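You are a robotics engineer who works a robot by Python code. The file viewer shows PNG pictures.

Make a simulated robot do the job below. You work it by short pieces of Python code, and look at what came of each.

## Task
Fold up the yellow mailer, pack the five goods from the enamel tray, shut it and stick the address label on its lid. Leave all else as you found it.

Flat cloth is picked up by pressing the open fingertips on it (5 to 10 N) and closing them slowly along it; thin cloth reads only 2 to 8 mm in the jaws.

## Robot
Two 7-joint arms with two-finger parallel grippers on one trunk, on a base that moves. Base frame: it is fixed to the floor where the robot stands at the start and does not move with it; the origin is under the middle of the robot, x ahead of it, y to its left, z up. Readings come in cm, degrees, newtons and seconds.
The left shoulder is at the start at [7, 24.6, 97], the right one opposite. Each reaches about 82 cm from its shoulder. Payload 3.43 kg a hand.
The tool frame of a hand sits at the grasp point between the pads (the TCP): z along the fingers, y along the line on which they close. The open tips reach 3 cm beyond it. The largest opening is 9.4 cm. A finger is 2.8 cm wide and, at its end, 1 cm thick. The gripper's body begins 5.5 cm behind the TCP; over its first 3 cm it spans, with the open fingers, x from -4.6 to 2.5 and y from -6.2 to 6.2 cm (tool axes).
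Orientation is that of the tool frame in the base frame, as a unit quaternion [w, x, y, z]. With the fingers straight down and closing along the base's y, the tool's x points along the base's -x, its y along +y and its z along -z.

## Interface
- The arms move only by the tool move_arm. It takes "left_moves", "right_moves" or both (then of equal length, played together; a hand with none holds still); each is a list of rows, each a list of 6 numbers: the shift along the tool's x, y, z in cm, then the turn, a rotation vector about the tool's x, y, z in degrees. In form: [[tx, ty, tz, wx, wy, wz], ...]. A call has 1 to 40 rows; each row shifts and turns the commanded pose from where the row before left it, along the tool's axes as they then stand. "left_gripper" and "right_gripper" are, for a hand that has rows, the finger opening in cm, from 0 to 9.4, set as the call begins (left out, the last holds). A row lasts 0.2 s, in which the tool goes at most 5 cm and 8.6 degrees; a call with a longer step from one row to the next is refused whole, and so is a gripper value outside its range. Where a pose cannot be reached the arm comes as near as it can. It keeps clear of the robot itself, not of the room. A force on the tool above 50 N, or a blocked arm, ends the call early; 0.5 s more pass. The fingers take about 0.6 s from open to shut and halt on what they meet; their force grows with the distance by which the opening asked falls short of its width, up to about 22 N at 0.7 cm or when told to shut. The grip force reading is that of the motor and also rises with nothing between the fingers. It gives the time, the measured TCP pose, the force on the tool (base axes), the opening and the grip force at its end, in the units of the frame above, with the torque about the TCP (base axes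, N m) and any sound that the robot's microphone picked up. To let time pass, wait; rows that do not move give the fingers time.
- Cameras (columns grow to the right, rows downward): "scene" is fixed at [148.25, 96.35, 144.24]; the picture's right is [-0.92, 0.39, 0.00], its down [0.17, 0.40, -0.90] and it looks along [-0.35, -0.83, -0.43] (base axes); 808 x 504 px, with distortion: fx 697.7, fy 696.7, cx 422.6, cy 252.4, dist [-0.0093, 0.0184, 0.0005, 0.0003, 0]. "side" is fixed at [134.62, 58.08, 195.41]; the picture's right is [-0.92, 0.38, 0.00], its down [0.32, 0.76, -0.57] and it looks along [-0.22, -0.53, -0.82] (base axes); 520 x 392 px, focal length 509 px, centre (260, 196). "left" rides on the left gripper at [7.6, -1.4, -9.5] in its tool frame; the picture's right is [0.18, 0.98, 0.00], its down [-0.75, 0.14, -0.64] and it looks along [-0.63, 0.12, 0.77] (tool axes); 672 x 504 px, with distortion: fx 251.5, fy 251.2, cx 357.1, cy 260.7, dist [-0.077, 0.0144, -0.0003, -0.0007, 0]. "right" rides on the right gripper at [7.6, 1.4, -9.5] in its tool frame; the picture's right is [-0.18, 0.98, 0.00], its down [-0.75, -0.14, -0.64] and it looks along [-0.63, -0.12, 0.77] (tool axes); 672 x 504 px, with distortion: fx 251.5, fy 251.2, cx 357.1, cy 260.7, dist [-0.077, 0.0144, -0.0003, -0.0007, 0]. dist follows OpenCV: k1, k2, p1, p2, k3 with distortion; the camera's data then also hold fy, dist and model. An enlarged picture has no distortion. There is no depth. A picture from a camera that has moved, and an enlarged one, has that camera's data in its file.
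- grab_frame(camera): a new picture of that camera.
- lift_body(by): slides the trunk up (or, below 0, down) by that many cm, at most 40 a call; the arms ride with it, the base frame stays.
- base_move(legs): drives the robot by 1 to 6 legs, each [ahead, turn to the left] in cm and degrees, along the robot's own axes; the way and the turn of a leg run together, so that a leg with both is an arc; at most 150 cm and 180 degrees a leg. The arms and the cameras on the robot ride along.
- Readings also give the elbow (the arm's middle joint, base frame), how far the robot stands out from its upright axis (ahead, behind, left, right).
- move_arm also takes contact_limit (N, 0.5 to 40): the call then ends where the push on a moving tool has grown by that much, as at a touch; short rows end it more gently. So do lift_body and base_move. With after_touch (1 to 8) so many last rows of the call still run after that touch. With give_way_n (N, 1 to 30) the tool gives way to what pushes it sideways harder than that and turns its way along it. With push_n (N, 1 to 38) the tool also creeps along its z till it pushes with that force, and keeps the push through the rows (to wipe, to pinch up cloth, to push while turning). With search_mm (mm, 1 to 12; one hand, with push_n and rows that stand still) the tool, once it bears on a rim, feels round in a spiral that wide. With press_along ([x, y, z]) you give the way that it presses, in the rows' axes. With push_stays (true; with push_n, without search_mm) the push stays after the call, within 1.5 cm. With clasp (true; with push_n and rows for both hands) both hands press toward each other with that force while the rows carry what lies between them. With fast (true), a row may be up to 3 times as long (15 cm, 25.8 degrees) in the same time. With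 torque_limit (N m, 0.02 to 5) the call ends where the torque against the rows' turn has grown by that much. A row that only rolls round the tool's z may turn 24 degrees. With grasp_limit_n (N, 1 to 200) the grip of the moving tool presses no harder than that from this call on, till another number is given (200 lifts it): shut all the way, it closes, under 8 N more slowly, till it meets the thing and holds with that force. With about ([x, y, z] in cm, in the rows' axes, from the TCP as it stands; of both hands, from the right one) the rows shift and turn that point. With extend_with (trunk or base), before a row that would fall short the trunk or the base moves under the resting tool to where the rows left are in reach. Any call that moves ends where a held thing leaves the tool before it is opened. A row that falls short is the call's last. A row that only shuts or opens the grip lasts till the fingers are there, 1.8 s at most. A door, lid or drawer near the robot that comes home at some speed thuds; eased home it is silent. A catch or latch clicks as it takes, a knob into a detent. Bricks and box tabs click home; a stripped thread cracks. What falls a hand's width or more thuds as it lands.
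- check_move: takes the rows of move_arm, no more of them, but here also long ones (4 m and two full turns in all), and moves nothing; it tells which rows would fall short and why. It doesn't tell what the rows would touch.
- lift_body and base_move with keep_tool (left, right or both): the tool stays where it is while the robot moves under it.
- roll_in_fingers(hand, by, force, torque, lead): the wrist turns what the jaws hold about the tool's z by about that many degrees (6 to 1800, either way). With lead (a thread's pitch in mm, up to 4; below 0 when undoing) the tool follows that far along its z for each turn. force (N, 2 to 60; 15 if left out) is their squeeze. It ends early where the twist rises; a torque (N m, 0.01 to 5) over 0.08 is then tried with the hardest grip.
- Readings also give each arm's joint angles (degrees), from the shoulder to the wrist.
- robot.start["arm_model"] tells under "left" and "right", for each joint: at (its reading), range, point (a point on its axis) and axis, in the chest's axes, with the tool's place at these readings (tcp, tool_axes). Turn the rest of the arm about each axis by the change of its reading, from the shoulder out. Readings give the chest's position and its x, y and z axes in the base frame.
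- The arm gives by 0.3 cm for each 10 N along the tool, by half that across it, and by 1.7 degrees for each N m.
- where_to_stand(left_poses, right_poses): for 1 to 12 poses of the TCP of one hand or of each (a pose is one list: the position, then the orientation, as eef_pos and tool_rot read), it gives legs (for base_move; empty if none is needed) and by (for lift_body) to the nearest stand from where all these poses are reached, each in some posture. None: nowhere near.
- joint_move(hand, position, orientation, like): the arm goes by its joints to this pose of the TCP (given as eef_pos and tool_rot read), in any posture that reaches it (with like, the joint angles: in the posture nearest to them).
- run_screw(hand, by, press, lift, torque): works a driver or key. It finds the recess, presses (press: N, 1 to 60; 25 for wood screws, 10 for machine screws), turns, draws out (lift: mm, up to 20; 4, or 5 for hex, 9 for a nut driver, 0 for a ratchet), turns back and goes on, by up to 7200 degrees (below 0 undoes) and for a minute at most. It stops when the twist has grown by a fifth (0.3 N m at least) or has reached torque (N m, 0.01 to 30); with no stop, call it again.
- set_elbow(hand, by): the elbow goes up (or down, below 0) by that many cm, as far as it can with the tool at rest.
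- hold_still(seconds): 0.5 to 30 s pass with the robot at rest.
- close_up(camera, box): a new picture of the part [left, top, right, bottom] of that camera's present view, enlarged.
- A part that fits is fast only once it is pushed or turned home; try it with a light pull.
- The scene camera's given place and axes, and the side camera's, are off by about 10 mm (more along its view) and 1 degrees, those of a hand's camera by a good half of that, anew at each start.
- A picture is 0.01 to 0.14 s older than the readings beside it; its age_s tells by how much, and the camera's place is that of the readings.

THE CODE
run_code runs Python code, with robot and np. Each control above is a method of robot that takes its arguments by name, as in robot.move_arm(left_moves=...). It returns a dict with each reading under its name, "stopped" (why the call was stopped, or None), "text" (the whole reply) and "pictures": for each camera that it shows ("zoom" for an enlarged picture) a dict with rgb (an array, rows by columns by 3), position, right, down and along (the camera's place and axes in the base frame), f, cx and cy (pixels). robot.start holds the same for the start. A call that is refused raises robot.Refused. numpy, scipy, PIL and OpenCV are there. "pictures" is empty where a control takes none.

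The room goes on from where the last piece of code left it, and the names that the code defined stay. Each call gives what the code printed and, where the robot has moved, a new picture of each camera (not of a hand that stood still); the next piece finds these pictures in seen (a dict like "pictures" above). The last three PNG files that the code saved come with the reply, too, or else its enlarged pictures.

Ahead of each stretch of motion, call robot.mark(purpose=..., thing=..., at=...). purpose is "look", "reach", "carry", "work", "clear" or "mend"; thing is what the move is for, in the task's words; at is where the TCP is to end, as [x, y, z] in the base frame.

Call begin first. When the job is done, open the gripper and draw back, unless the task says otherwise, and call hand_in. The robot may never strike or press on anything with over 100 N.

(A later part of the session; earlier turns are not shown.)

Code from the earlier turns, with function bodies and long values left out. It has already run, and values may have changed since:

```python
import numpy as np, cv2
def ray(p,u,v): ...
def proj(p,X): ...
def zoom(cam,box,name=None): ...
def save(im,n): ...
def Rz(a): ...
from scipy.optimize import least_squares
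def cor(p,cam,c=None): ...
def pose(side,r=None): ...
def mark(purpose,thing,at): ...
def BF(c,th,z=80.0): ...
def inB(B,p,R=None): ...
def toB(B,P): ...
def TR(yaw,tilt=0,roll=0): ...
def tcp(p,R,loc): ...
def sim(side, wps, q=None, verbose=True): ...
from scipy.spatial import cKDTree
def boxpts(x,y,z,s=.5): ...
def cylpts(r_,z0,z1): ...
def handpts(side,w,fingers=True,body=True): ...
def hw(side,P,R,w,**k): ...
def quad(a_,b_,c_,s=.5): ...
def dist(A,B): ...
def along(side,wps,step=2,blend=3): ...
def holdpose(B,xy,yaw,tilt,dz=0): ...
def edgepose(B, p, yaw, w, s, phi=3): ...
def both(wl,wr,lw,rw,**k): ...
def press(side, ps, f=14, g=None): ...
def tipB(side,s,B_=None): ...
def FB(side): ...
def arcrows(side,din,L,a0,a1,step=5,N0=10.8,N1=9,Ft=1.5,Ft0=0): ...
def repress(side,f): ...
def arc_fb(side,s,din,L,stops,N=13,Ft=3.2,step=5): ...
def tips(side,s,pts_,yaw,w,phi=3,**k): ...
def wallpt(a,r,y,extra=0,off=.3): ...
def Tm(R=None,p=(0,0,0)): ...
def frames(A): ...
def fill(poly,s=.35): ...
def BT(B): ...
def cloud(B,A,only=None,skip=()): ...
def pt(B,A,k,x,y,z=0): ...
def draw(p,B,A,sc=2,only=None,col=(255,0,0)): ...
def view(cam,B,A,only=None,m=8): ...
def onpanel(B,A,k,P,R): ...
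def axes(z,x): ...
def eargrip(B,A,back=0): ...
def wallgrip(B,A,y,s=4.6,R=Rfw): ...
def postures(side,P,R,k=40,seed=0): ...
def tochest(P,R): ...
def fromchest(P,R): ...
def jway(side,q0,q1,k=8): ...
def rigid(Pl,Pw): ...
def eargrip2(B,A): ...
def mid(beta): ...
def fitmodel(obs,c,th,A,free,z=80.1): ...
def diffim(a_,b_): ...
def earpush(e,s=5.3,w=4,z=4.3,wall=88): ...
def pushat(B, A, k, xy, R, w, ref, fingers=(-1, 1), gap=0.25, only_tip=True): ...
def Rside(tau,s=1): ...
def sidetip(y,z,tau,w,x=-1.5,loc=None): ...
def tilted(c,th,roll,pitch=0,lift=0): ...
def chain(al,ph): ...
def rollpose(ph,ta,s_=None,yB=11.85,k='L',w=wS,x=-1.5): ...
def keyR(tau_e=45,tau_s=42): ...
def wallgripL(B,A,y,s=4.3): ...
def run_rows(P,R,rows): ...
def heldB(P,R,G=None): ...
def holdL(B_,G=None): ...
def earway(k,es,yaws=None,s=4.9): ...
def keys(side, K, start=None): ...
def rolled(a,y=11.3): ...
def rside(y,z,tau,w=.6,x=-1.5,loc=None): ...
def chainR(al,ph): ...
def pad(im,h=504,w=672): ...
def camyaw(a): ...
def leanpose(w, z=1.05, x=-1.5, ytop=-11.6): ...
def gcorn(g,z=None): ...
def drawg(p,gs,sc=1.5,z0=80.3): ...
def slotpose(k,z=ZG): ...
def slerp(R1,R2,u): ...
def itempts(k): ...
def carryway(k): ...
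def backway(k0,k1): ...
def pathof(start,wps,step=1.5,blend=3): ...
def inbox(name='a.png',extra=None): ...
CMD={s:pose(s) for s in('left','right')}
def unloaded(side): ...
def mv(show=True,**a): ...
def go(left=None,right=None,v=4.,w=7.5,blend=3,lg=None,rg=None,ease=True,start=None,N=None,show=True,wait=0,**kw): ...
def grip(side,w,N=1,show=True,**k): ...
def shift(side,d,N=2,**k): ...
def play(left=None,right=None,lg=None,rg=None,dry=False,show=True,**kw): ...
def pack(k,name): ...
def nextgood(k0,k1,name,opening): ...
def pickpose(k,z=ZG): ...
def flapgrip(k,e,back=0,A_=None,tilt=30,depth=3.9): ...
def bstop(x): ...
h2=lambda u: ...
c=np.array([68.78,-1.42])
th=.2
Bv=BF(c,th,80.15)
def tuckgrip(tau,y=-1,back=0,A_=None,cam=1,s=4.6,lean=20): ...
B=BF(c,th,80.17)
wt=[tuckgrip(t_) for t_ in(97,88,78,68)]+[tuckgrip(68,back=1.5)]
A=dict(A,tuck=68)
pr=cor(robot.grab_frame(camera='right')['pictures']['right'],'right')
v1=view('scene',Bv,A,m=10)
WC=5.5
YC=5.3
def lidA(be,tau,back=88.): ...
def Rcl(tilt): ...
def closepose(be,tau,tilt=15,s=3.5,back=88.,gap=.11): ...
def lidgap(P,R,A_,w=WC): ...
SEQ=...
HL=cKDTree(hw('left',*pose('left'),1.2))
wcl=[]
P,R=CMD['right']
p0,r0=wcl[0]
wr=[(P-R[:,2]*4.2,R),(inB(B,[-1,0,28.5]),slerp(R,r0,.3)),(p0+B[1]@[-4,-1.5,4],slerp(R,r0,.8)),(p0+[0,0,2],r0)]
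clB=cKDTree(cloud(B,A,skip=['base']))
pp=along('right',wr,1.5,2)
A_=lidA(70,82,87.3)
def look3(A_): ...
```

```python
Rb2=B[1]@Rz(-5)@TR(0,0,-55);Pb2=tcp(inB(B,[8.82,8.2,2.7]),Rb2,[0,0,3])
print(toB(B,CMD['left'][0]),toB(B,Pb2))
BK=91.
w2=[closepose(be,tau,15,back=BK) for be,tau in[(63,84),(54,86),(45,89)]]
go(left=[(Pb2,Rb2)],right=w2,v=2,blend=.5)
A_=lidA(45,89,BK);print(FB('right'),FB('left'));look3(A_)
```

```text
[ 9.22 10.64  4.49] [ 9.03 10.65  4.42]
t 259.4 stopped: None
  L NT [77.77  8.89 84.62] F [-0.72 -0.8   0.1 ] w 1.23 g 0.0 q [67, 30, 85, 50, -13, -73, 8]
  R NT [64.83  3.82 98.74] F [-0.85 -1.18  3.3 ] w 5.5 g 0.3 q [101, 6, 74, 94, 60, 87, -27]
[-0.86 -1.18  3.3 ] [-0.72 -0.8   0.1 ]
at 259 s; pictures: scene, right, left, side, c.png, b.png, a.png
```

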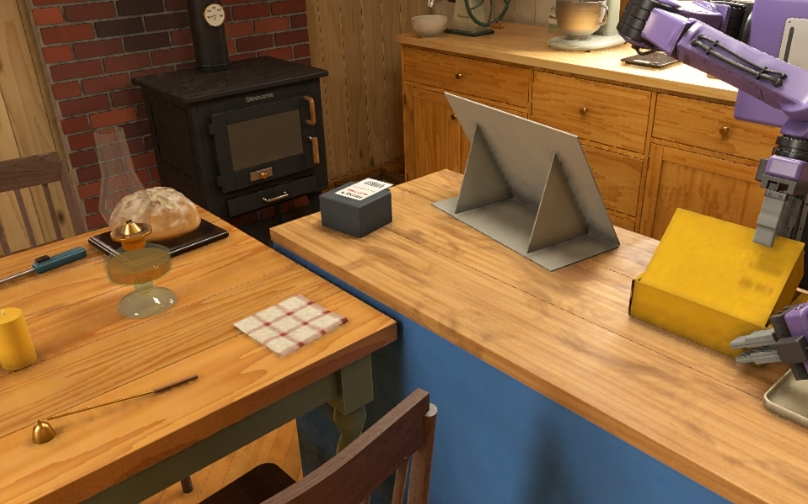

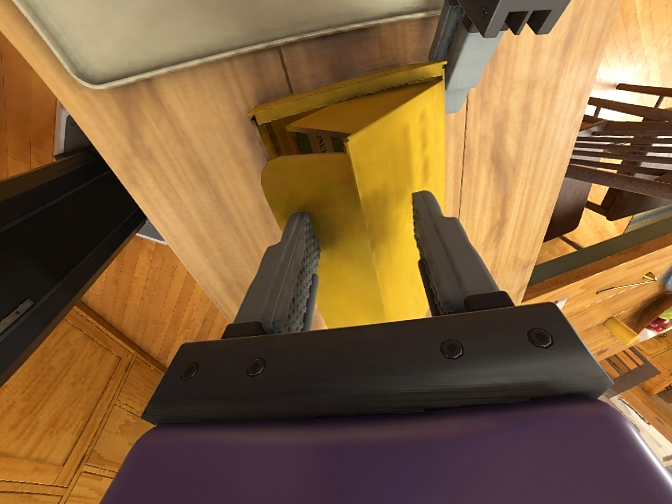

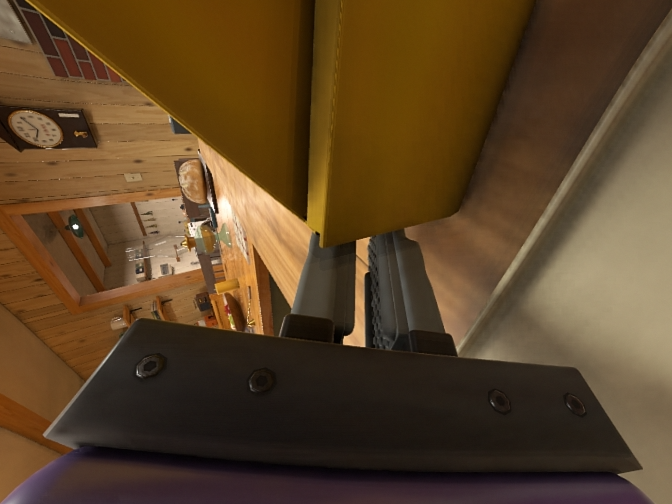

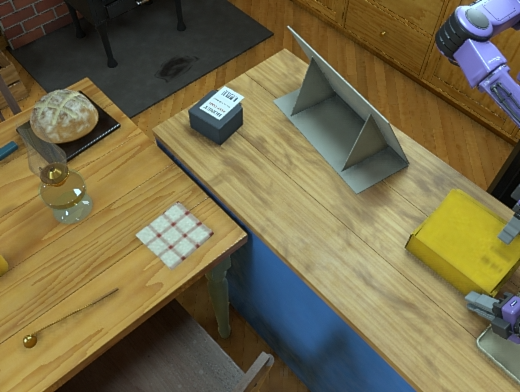

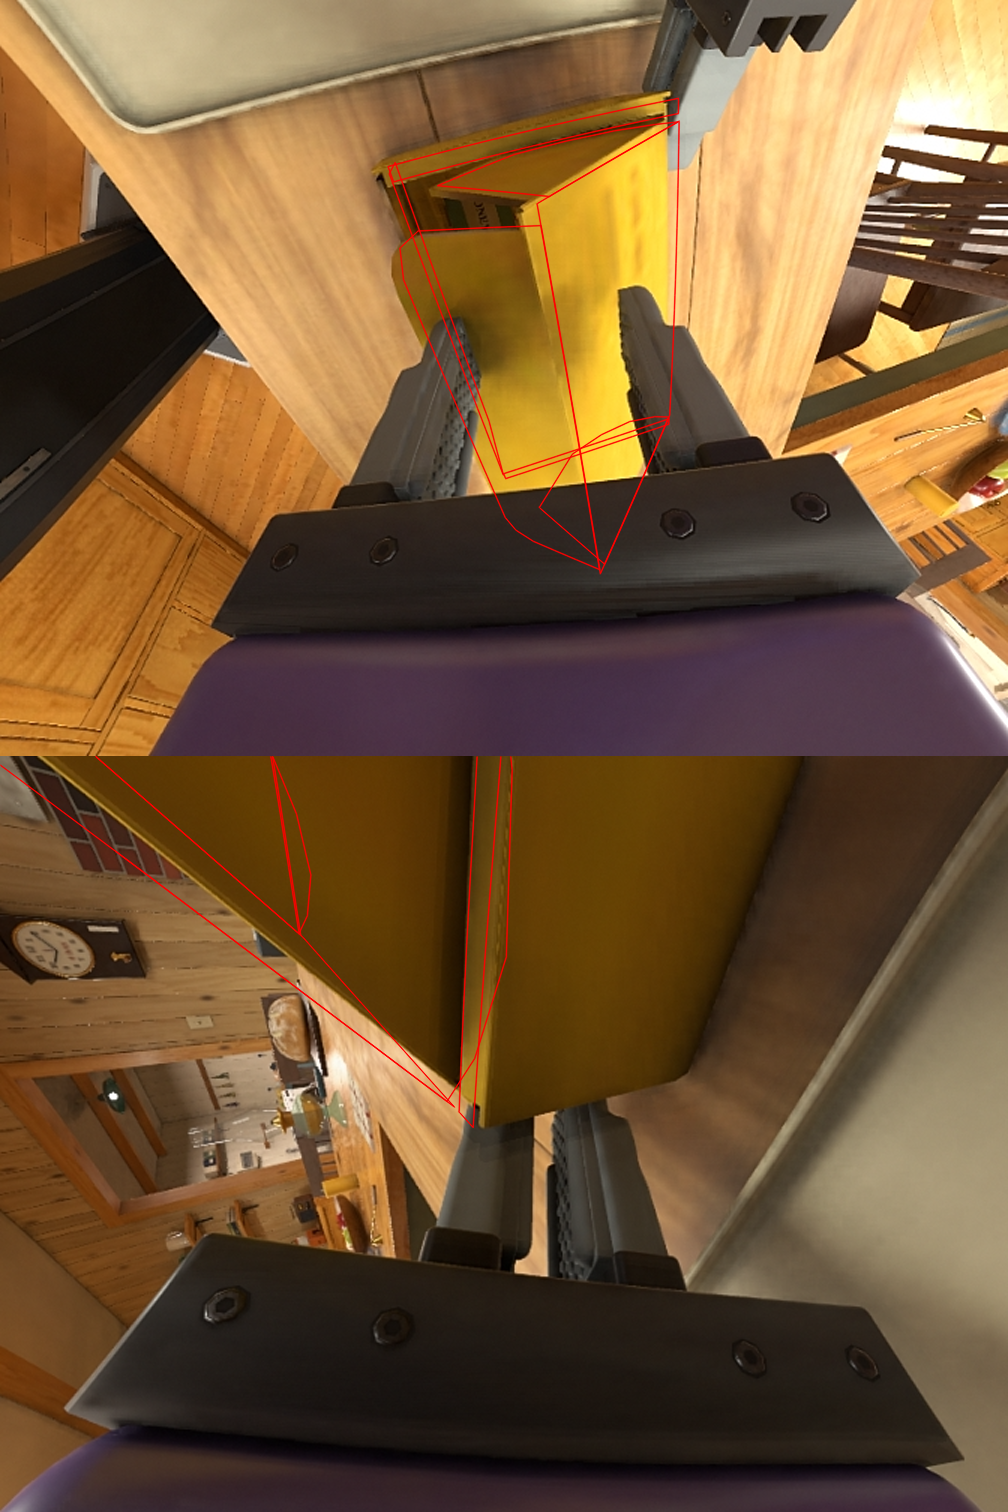

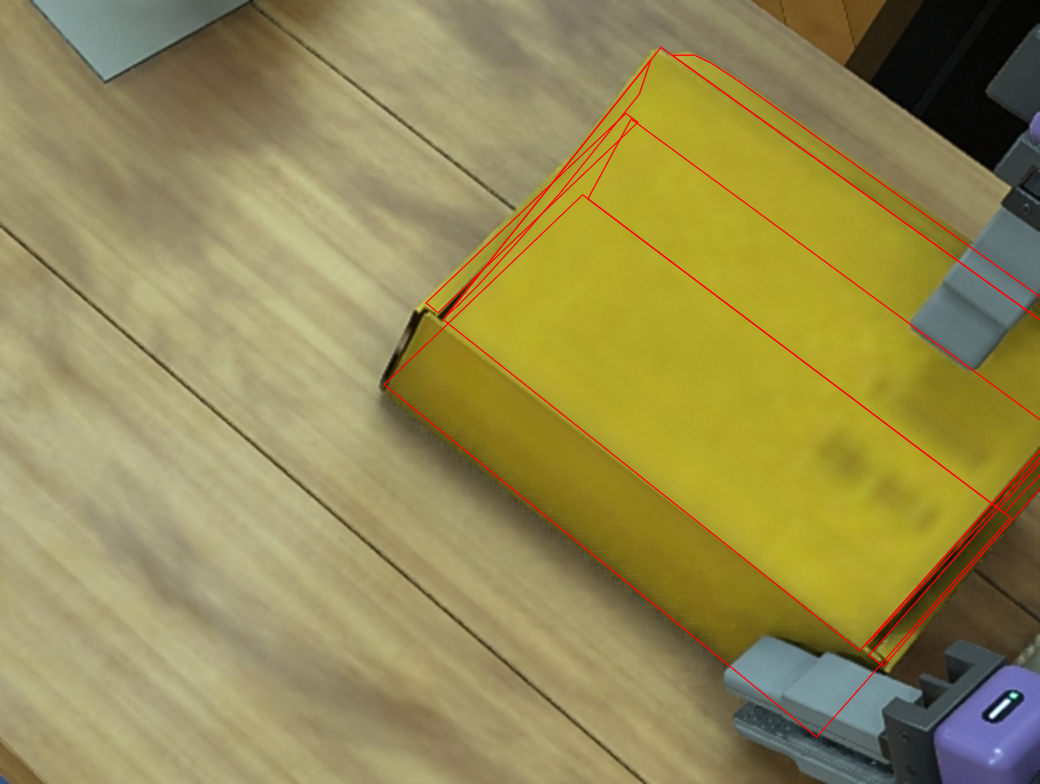

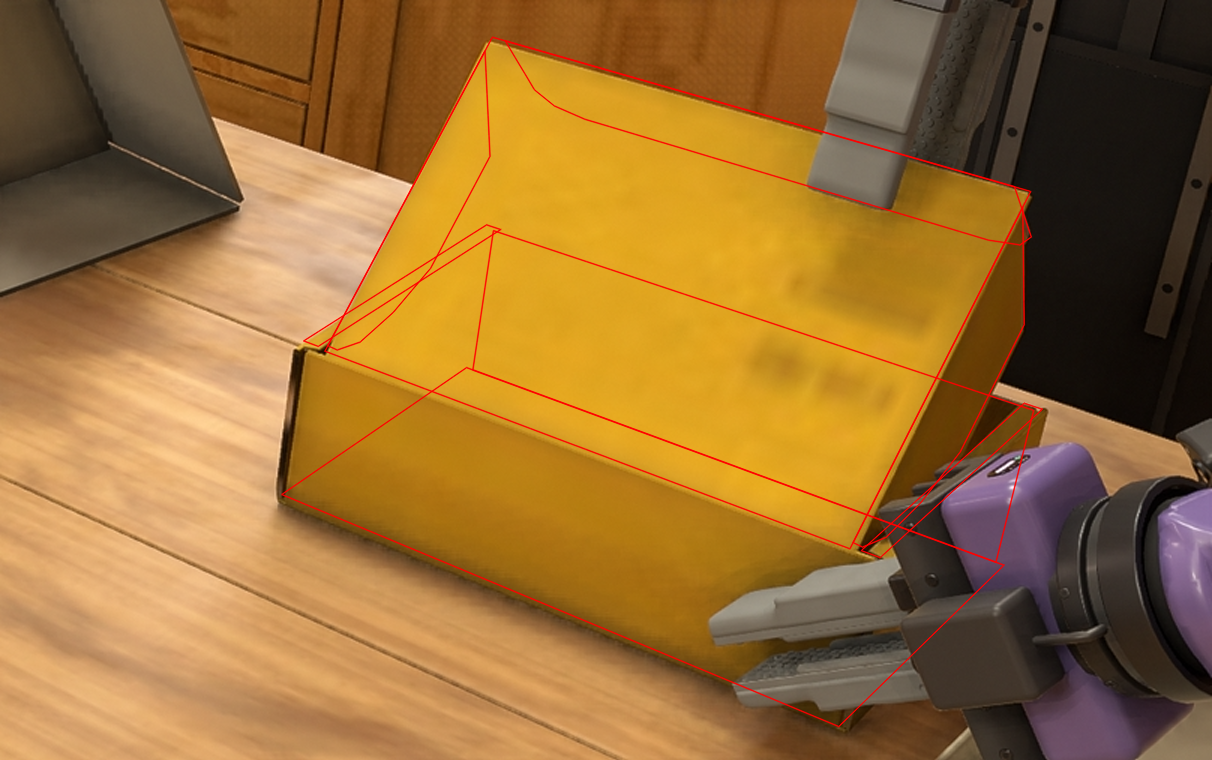

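```python
w3=[closepose(be,tau,15,back=BK) for be,tau in[(38,97),(33,105),(29.5,110)]]
go(right=w3,v=1.2,blend=.3)
A_=lidA(29.5,110,BK);print(FB('right'),FB('left'),'tip',toB(B,pt(B,A_,'tuck',6.3,0)).round(2));look3(A_)
pz=cor(zoom('right',[220,70,420,220]),'right');save(draw(pz,Bv,A_,sc=2,only=['tuck','front','s1L']),'b.png')
```

```text
t 260.9 stopped: None
  L NT [77.78  8.88 84.66] F [ 2.44 -0.89 -0.9 ] w 1.23 g 0.0 q [67, 30, 85, 50, -13, -73, 8]
  R NT [64.49  3.86 94.68] F [-2.67 -0.31  4.8 ] w 5.66 g 4.0 q [97, 5, 71, 93, 56, 84, -24]
[-2.67 -0.3   4.8 ] [ 2.44 -0.9  -0.9 ] tip [-6.43  0.    7.95]
at 261 s; pictures: scene, right, side, c.png, a.png, b.png
```

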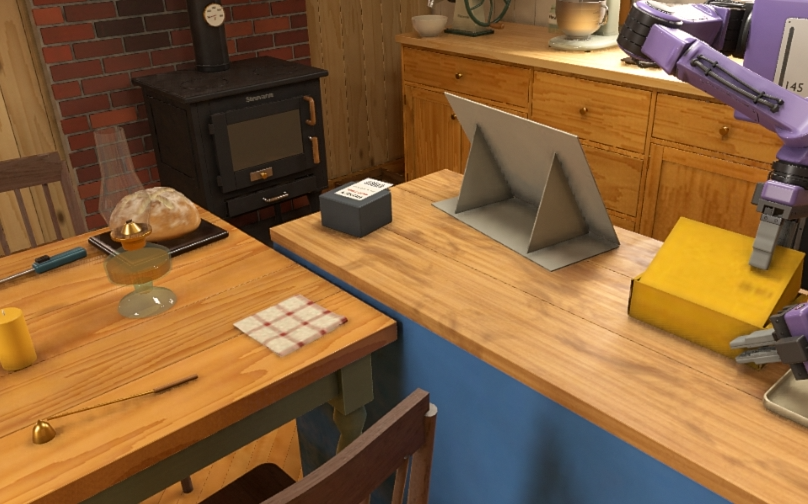

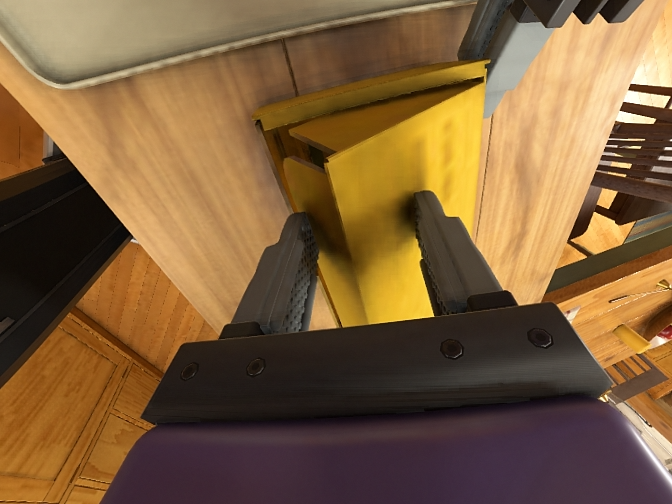

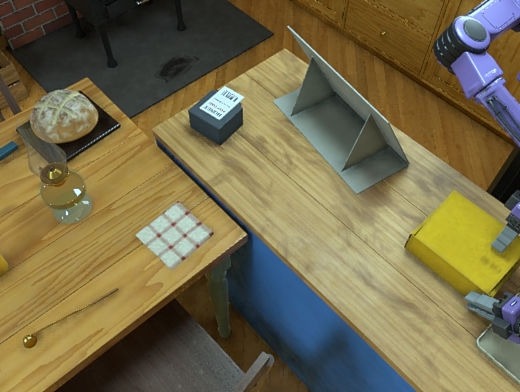

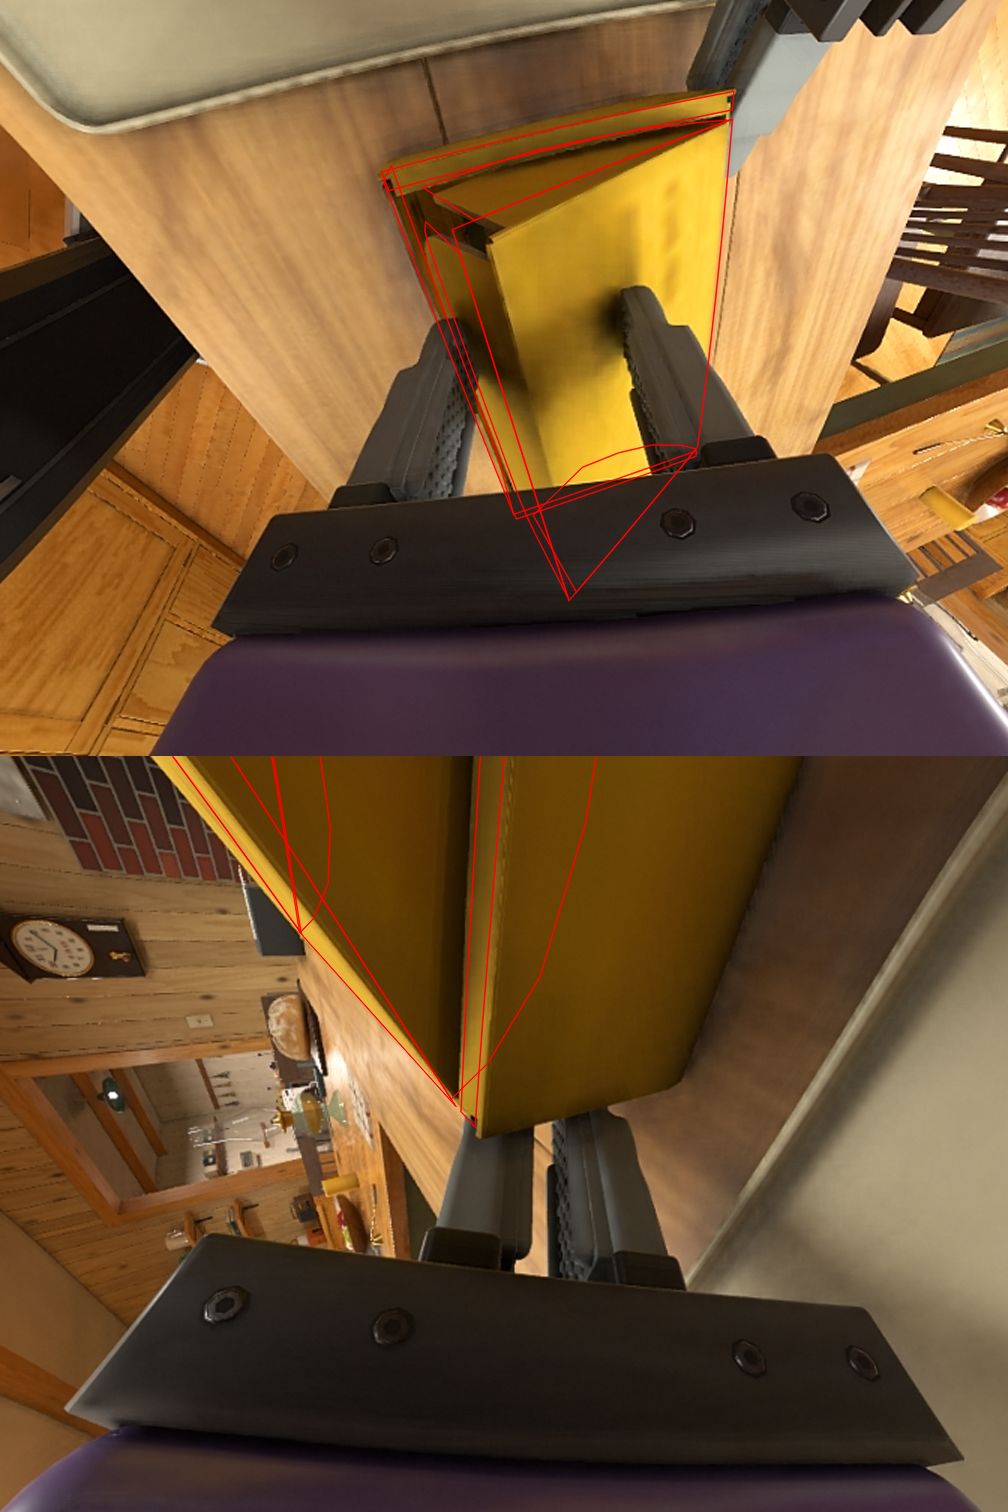

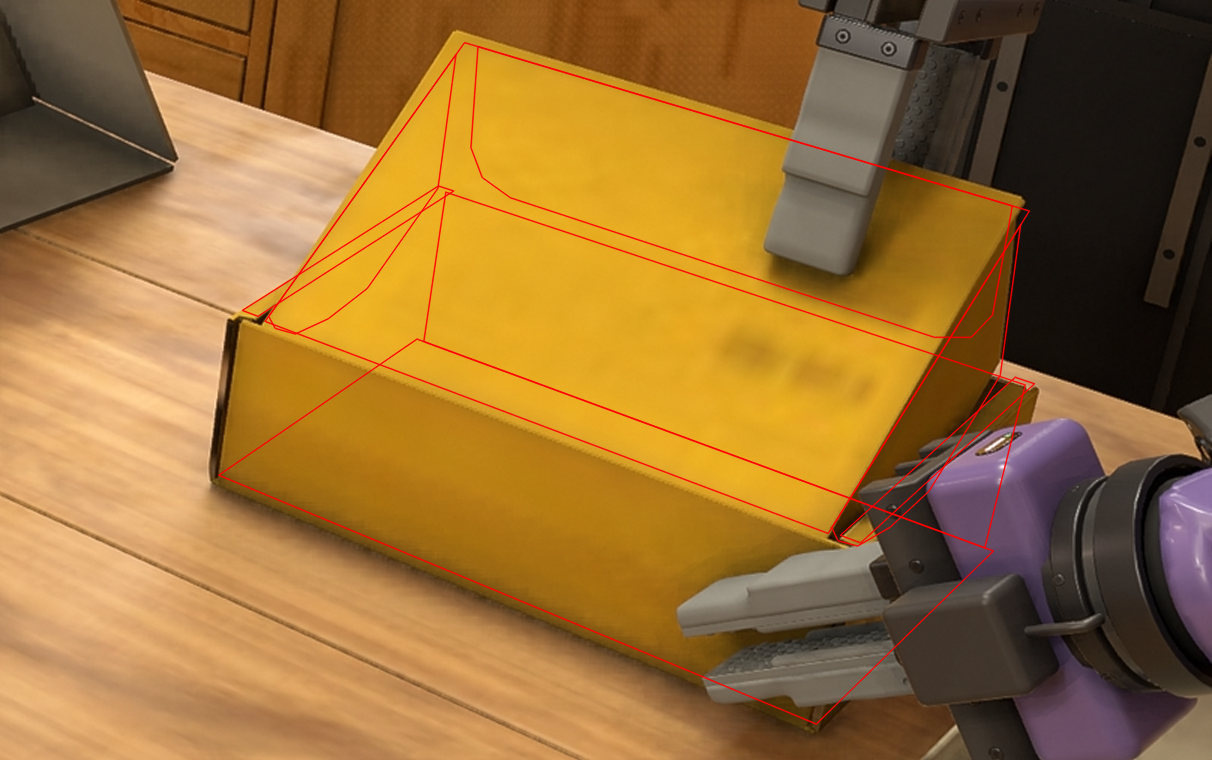

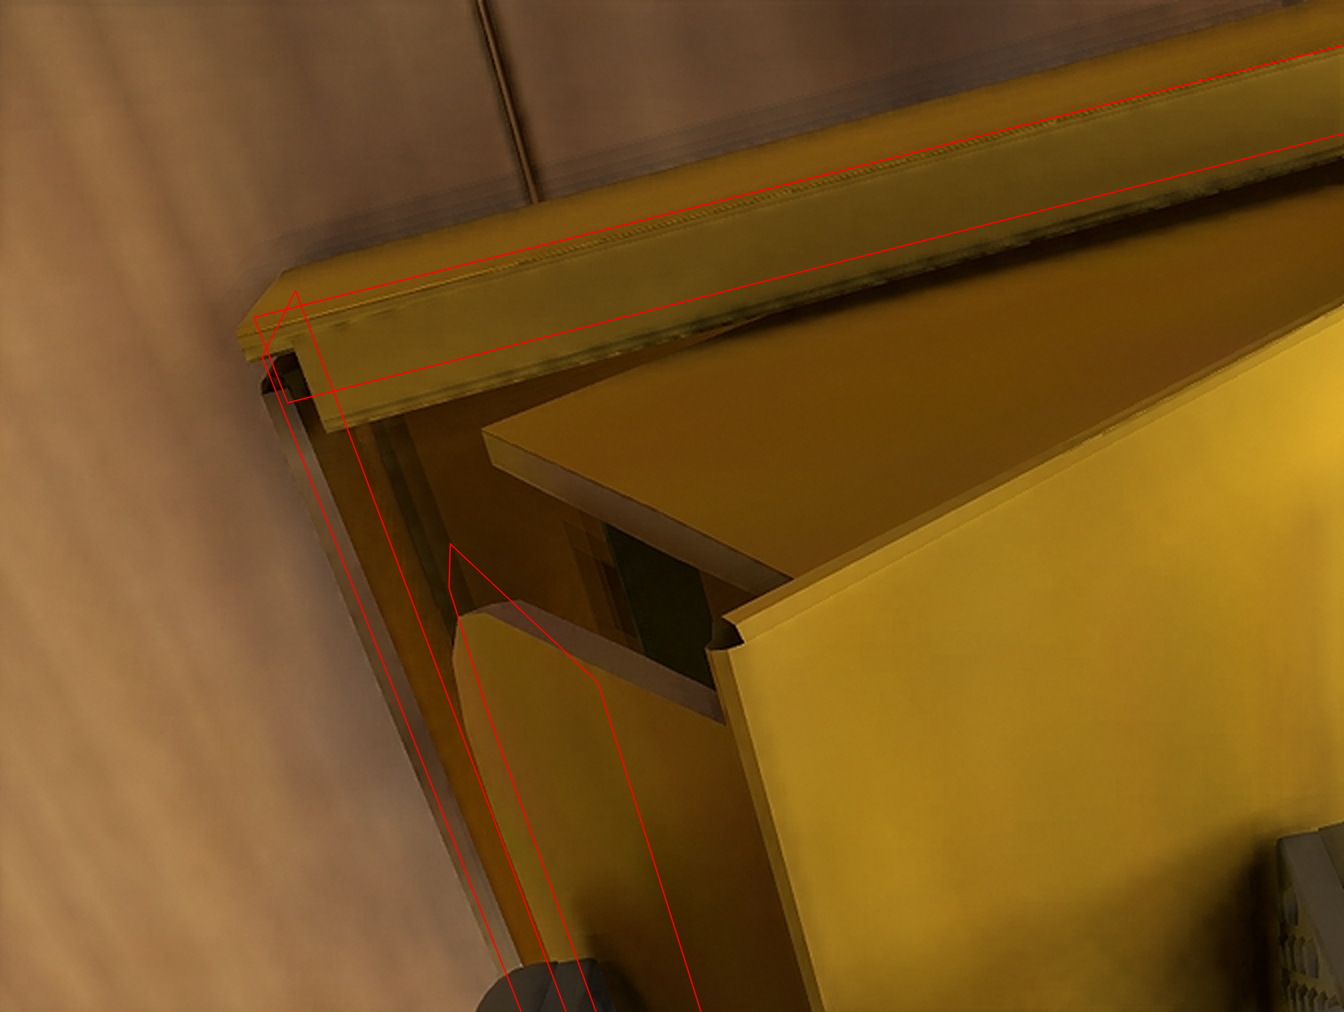

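```python
A_=lidA(32,104,BK)
def fit2(pts,lines,c,th,A_,free,z=80.15,prior={}):
    def un(x): return BF(x[:2],x[2],z),dict(A_,**dict(zip(free,x[3:])))
    def res(x):
        B_,A2=un(x);o=[]
        for p,u,v,k,l in pts:
            X=pt(B_,A2,k,*l);o+=list((proj(p,X)[0]-[u,v])*np.linalg.norm(X-p['position'])/p['f'])
        for p,u,v,k,l1,l2 in lines:
            X1,X2=pt(B_,A2,k,*l1),pt(B_,A2,k,*l2);o_,d=ray(p,u,v);nn=np.cross(d,X2-X1);o.append((X1-o_)@nn/np.linalg.norm(nn))
        o+=[(A2[k]-m)*.1/s for k,(m,s) in prior.items()]
        return np.array(o)
    s=least_squares(res,[c[0],c[1],th]+[A_[k] for k in free],loss='soft_l1',f_scale=.15);x=s.x
    print('fit',x[:3].round(2),dict(zip(free,x[3:].round(1).tolist())),'res',res(x).round(2));return x[:2],x[2],un(x)[1]
pf=cor(robot.grab_frame(camera='right')['pictures']['right'],'right')
pts=[(pz,h2(727),h2(634),'lid',(14.55,10.3)),(pz,h2(243),h2(345),'sL',(-7.55,7.05)),(pz,h2(275),h2(385),'front',(-6.85,11)),(pf,485.5,62,'sL',(7.55,7.05)),(pz,h2(487),h2(447),'dL',(11.8,6))]
lines=[(pz,h2(521),h2(965),'front',(-6.85,-11),(-6.85,11)),(pz,h2(545),h2(960),'tuck',(6.3,-8,-.11),(6.3,8,-.11)),(pz,h2(490),h2(815),'tuck',(6.3,-8,-.11),(6.3,8,-.11)),(pz,h2(818),h2(1005),'lid',(14.55,-8),(14.55,8)),
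       (pz,h2(505),h2(607),'tuck',(0,9.75),(4,9.75)),(pz,h2(720),h2(708),'tuck',(0,9.75),(4,9.75))]
c2,th2,A2=fit2(pts,lines,c,th,A_,['back','lid','tuck','front'],prior={'back':(91,2),'front':(90.5,2)})
B2=BF(c2,th2,80.15);print('beta',180-A2['back']-A2['lid'],'tip',toB(B2,pt(B2,A2,'tuck',6.3,0,-.11)).round(2),'wall',toB(B2,pt(B2,A2,'front',-6.85,0,.11)).round(2))
save(draw(pz,B2,A2,sc=2,only=['tuck','front','s1L','lid','dL']),'b.png');print(c,th)
```

```text
fit [68.91 -1.61  0.58] {'back': 90.0, 'lid': 56.6, 'tuck': 106.1, 'front': 91.0} res [ 0.01 -0.03 -0.11  0.14  0.06  0.01  0.73  0.01 -0.08 -0.15 -0.09  0.01  0.01  0.05 -0.05 -0.04 -0.05  0.02]
beta 33.413507848230864 tip [-6.72  0.    9.03] wall [-7.17 -0.    6.85]
[68.78 -1.42] 0.2
at 261 s; pictures: b.png
```

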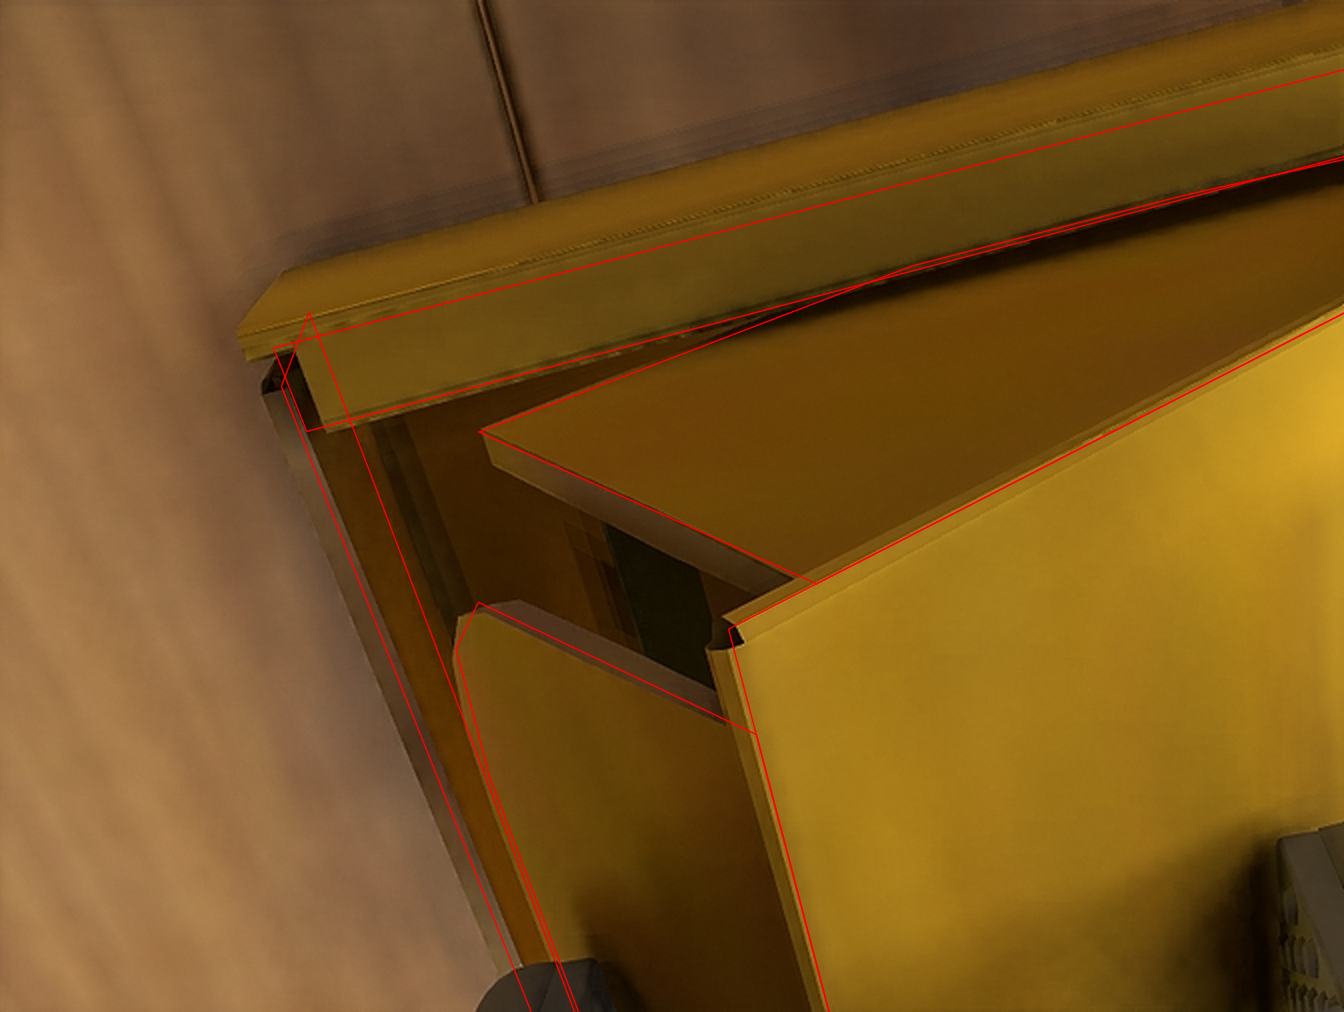

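```python
WC=5.6
def closeA(be,tau,s,gapA):
    tl=np.arange(5,35,.25);g=[lidgap(*closepose(be,tau,t_,s,BK),lidA(be,tau,BK),WC)[0] for t_ in tl];i=np.argmin(np.abs(np.array(g)-gapA));return closepose(be,tau,tl[i],s,BK),tl[i]
p0,r0=closepose(33,106,15,4.1,BK);g0=lidgap(p0,r0,lidA(33,106,BK),WC)[0];off=CMD['right'][0]-p0;print('gapA',g0,'off',(B[1].T@off).round(2))
w4=[]
for be,tau in[(30,110),(27,111.5),(24,111),(21,109.5)]:
    (p,r_),tl=closeA(be,tau,4.1,max(g0,0));w4.append((p+off,r_));A_=lidA(be,tau,BK)
    print(be,tau,tl,'Bout',toB(B,p+off+r_@[0,-WC/2-.9,3]).round(2),'tip',toB(B,pt(B,A_,'tuck',6.3,0,-.11)).round(2))
go(right=w4,v=1,w=4,blend=.2)
print(FB('right'),FB('left'));look3(A_)
pz=cor(zoom('right',[220,70,420,220]),'right');save(cv2.resize(pz['rgb'],None,fx=2,fy=2,interpolation=cv2.INTER_CUBIC),'b.png')
```

```text
gapA 0.08011796018643812 off [ 0.11  0.   -0.32]
30 110 16.75 Bout [-6.89  5.3   9.68] tip [-6.53 -0.    8.09]
27 111.5 19.25 Bout [-6.92  5.3   8.92] tip [-6.4  -0.    7.34]
24 111 22.5 Bout [-7.06  5.3   8.17] tip [-6.45 -0.    6.63]
21 109.5 26.0 Bout [-7.22  5.3   7.41] tip [-6.58  0.    5.92]
t 262.5 stopped: None
  L NT [77.85  9.07 84.76] F [ 1.35 -0.38  0.  ] w 1.23 g 0.0 q [67, 30, 85, 49, -12, -74, 7]
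  R NT [63.52  3.83 91.97] F [-1.85 -1.56  2.1 ] w 5.65 g 3.2 q [97, 2, 65, 99, 42, 82, -8]
[-1.85 -1.56  2.1 ] [ 1.35 -0.39  0.  ]
at 263 s; pictures: scene, right, side, c.png, a.png, b.png
```

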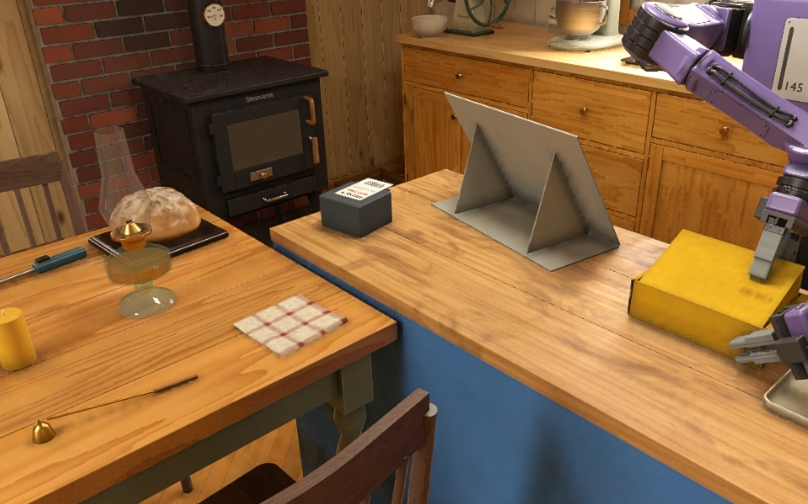

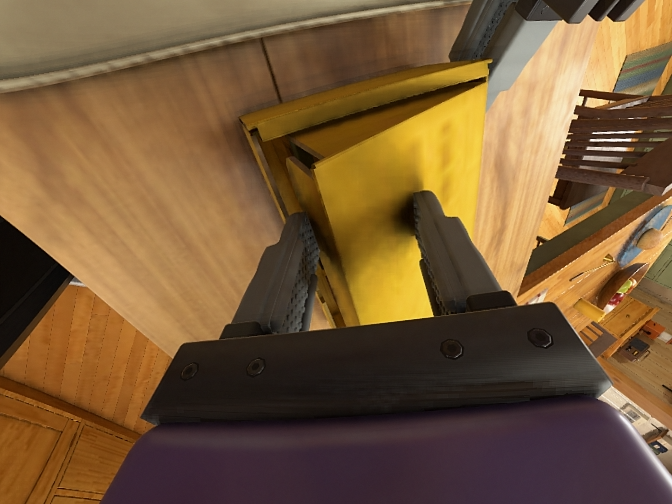

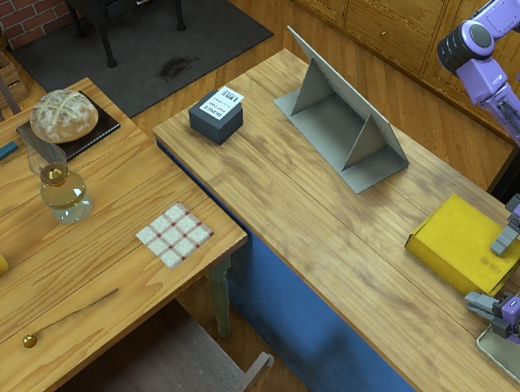

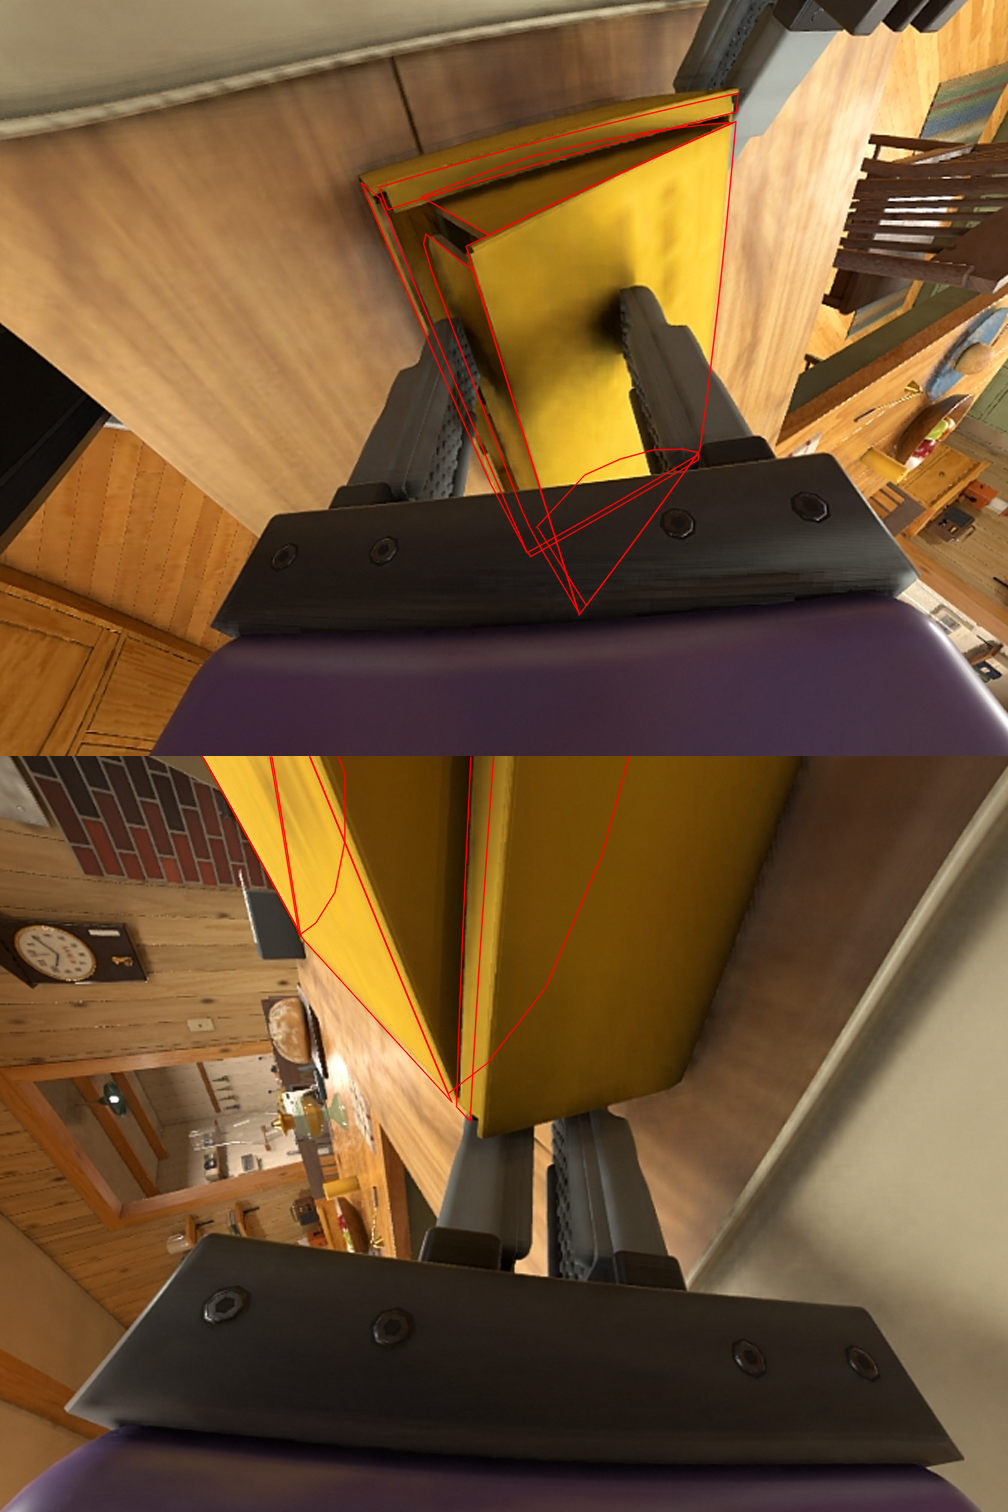

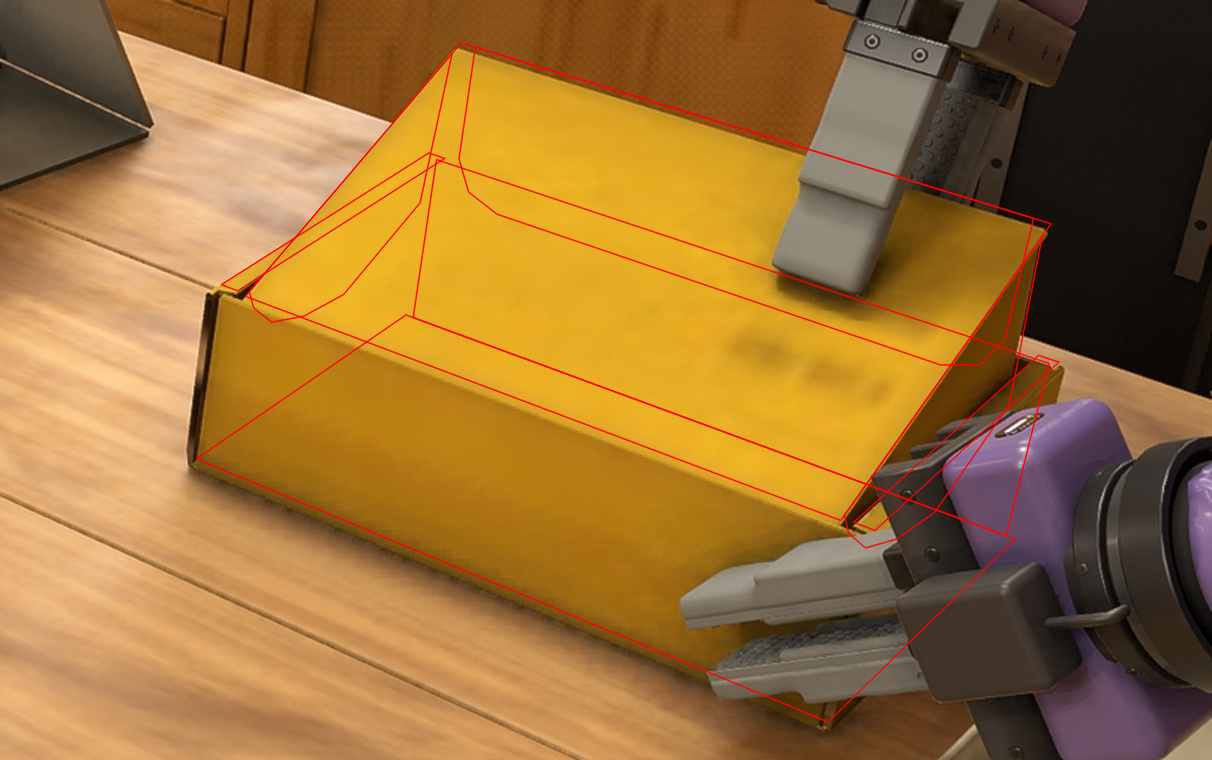

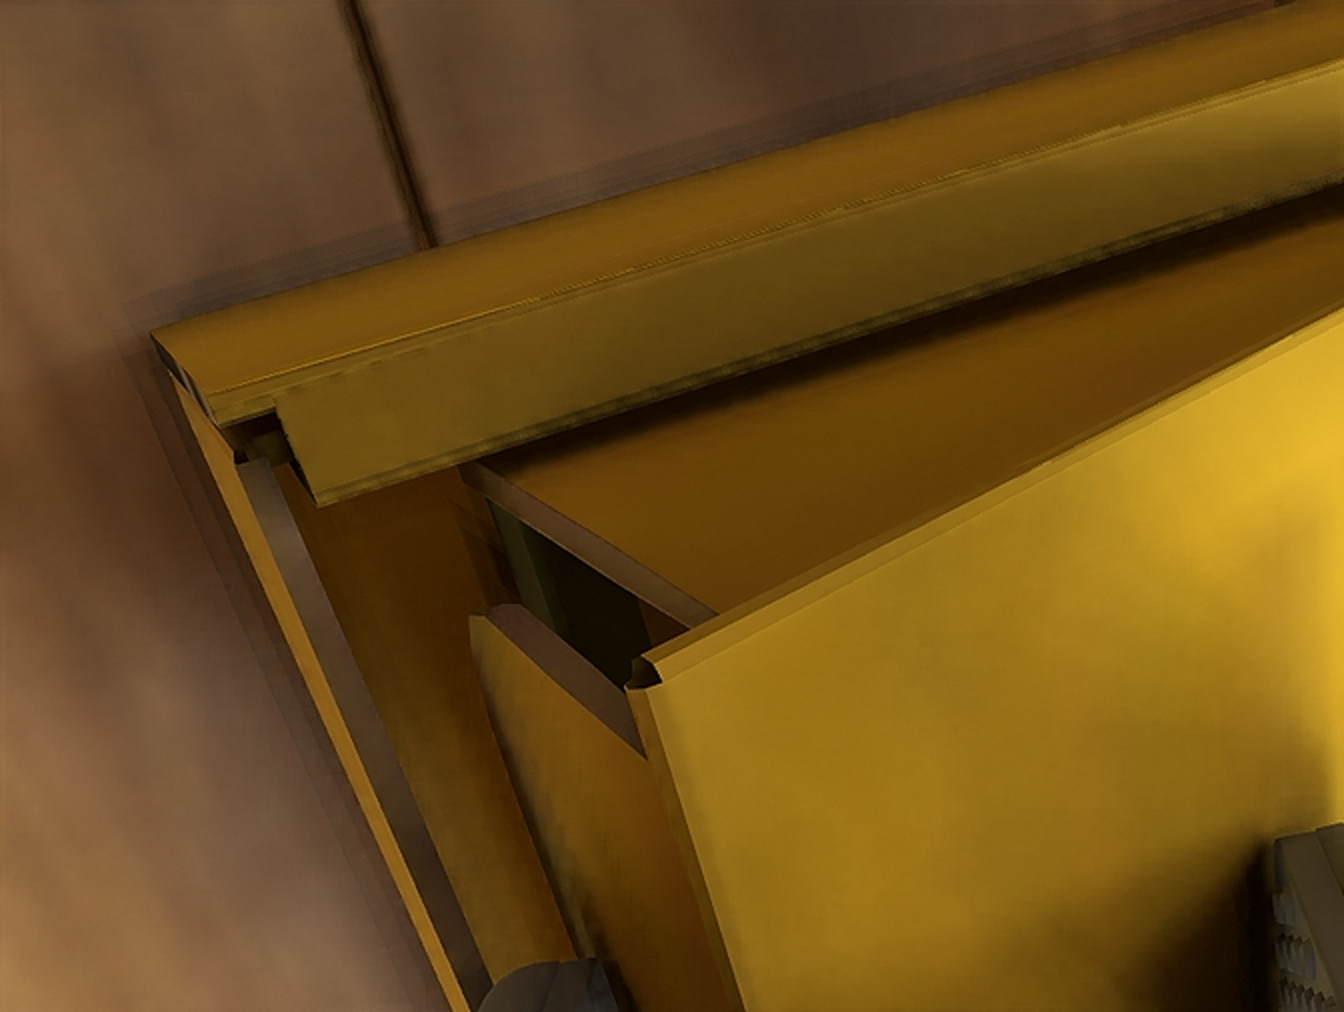

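```python
P,R=CMD['right'];A_=lidA(21,109.5,BK);gp,a_=lidgap(P,R,A_,5.6);print(gp,a_)
sA=14.55-a_;WC=6.3
def lidpush(be,tilt): return pushat(B,lidA(be,90,BK),'lid',(sA,YC),Rcl(tilt),WC,(0,WC/2,3),fingers=(1,),gap=.11)
off=(P+R@[0,2.8,3])-(lambda q:q[0]+q[1]@[0,WC/2,3])(lidpush(21,26));print(B[1].T@off)
w5=[]
for be,tl in[(20.3,25),(17,17),(12,8),(7,0),(3,-5),(.5,-7)]:
    p,r_=lidpush(be,tl);w5.append((p+off,r_));print(be,toB(B,p+off+r_@[0,-WC/2,3]).round(2),toB(B,p+off+r_@[0,WC/2,3]).round(2))
go(right=w5,rg=WC,v=1.2,w=4.5,blend=.2)
A_=lidA(0,90,BK);print(FB('right'),FB('left'),tipB('right',1));look3(A_)
pz=cor(zoom('right',[220,40,480,235]),'right');save(cv2.resize(pz['rgb'],None,fx=2,fy=2,interpolation=cv2.INTER_CUBIC),'b.png')
```

```text
-0.16207301411277011 5.314891579330839
[-0.06  0.   -0.15]
20.3 [-7.11  5.3   7.49] [-1.4   5.3  10.15]
17 [-7.6   5.3   7.81] [-1.58  5.3   9.65]
12 [-8.03  5.3   8.  ] [-1.79  5.3   8.88]
7 [-8.23  5.3   8.08] [-1.93  5.3   8.08]
3 [-8.27  5.3   8.02] [-2.    5.3   7.47]
0.5 [-8.27  5.3   7.91] [-2.01  5.3   7.14]
t 264.8 stopped: None
  L NT [77.84  9.12 84.75] F [ 0.39  0.5  -0.3 ] w 1.23 g 0.1 q [67, 30, 85, 49, -12, -74, 7]
  R NT [64.09  3.82 90.72] F [ 0.63 -0.02  3.3 ] w 6.25 g 0.0 q [89, 2, 73, 76, 74, 89, -44]
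[ 0.63 -0.02  3.3 ] [ 0.39  0.49 -0.3 ] [-1.91  5.26  7.21]
at 265 s; pictures: scene, right, side, c.png, a.png, b.png
```

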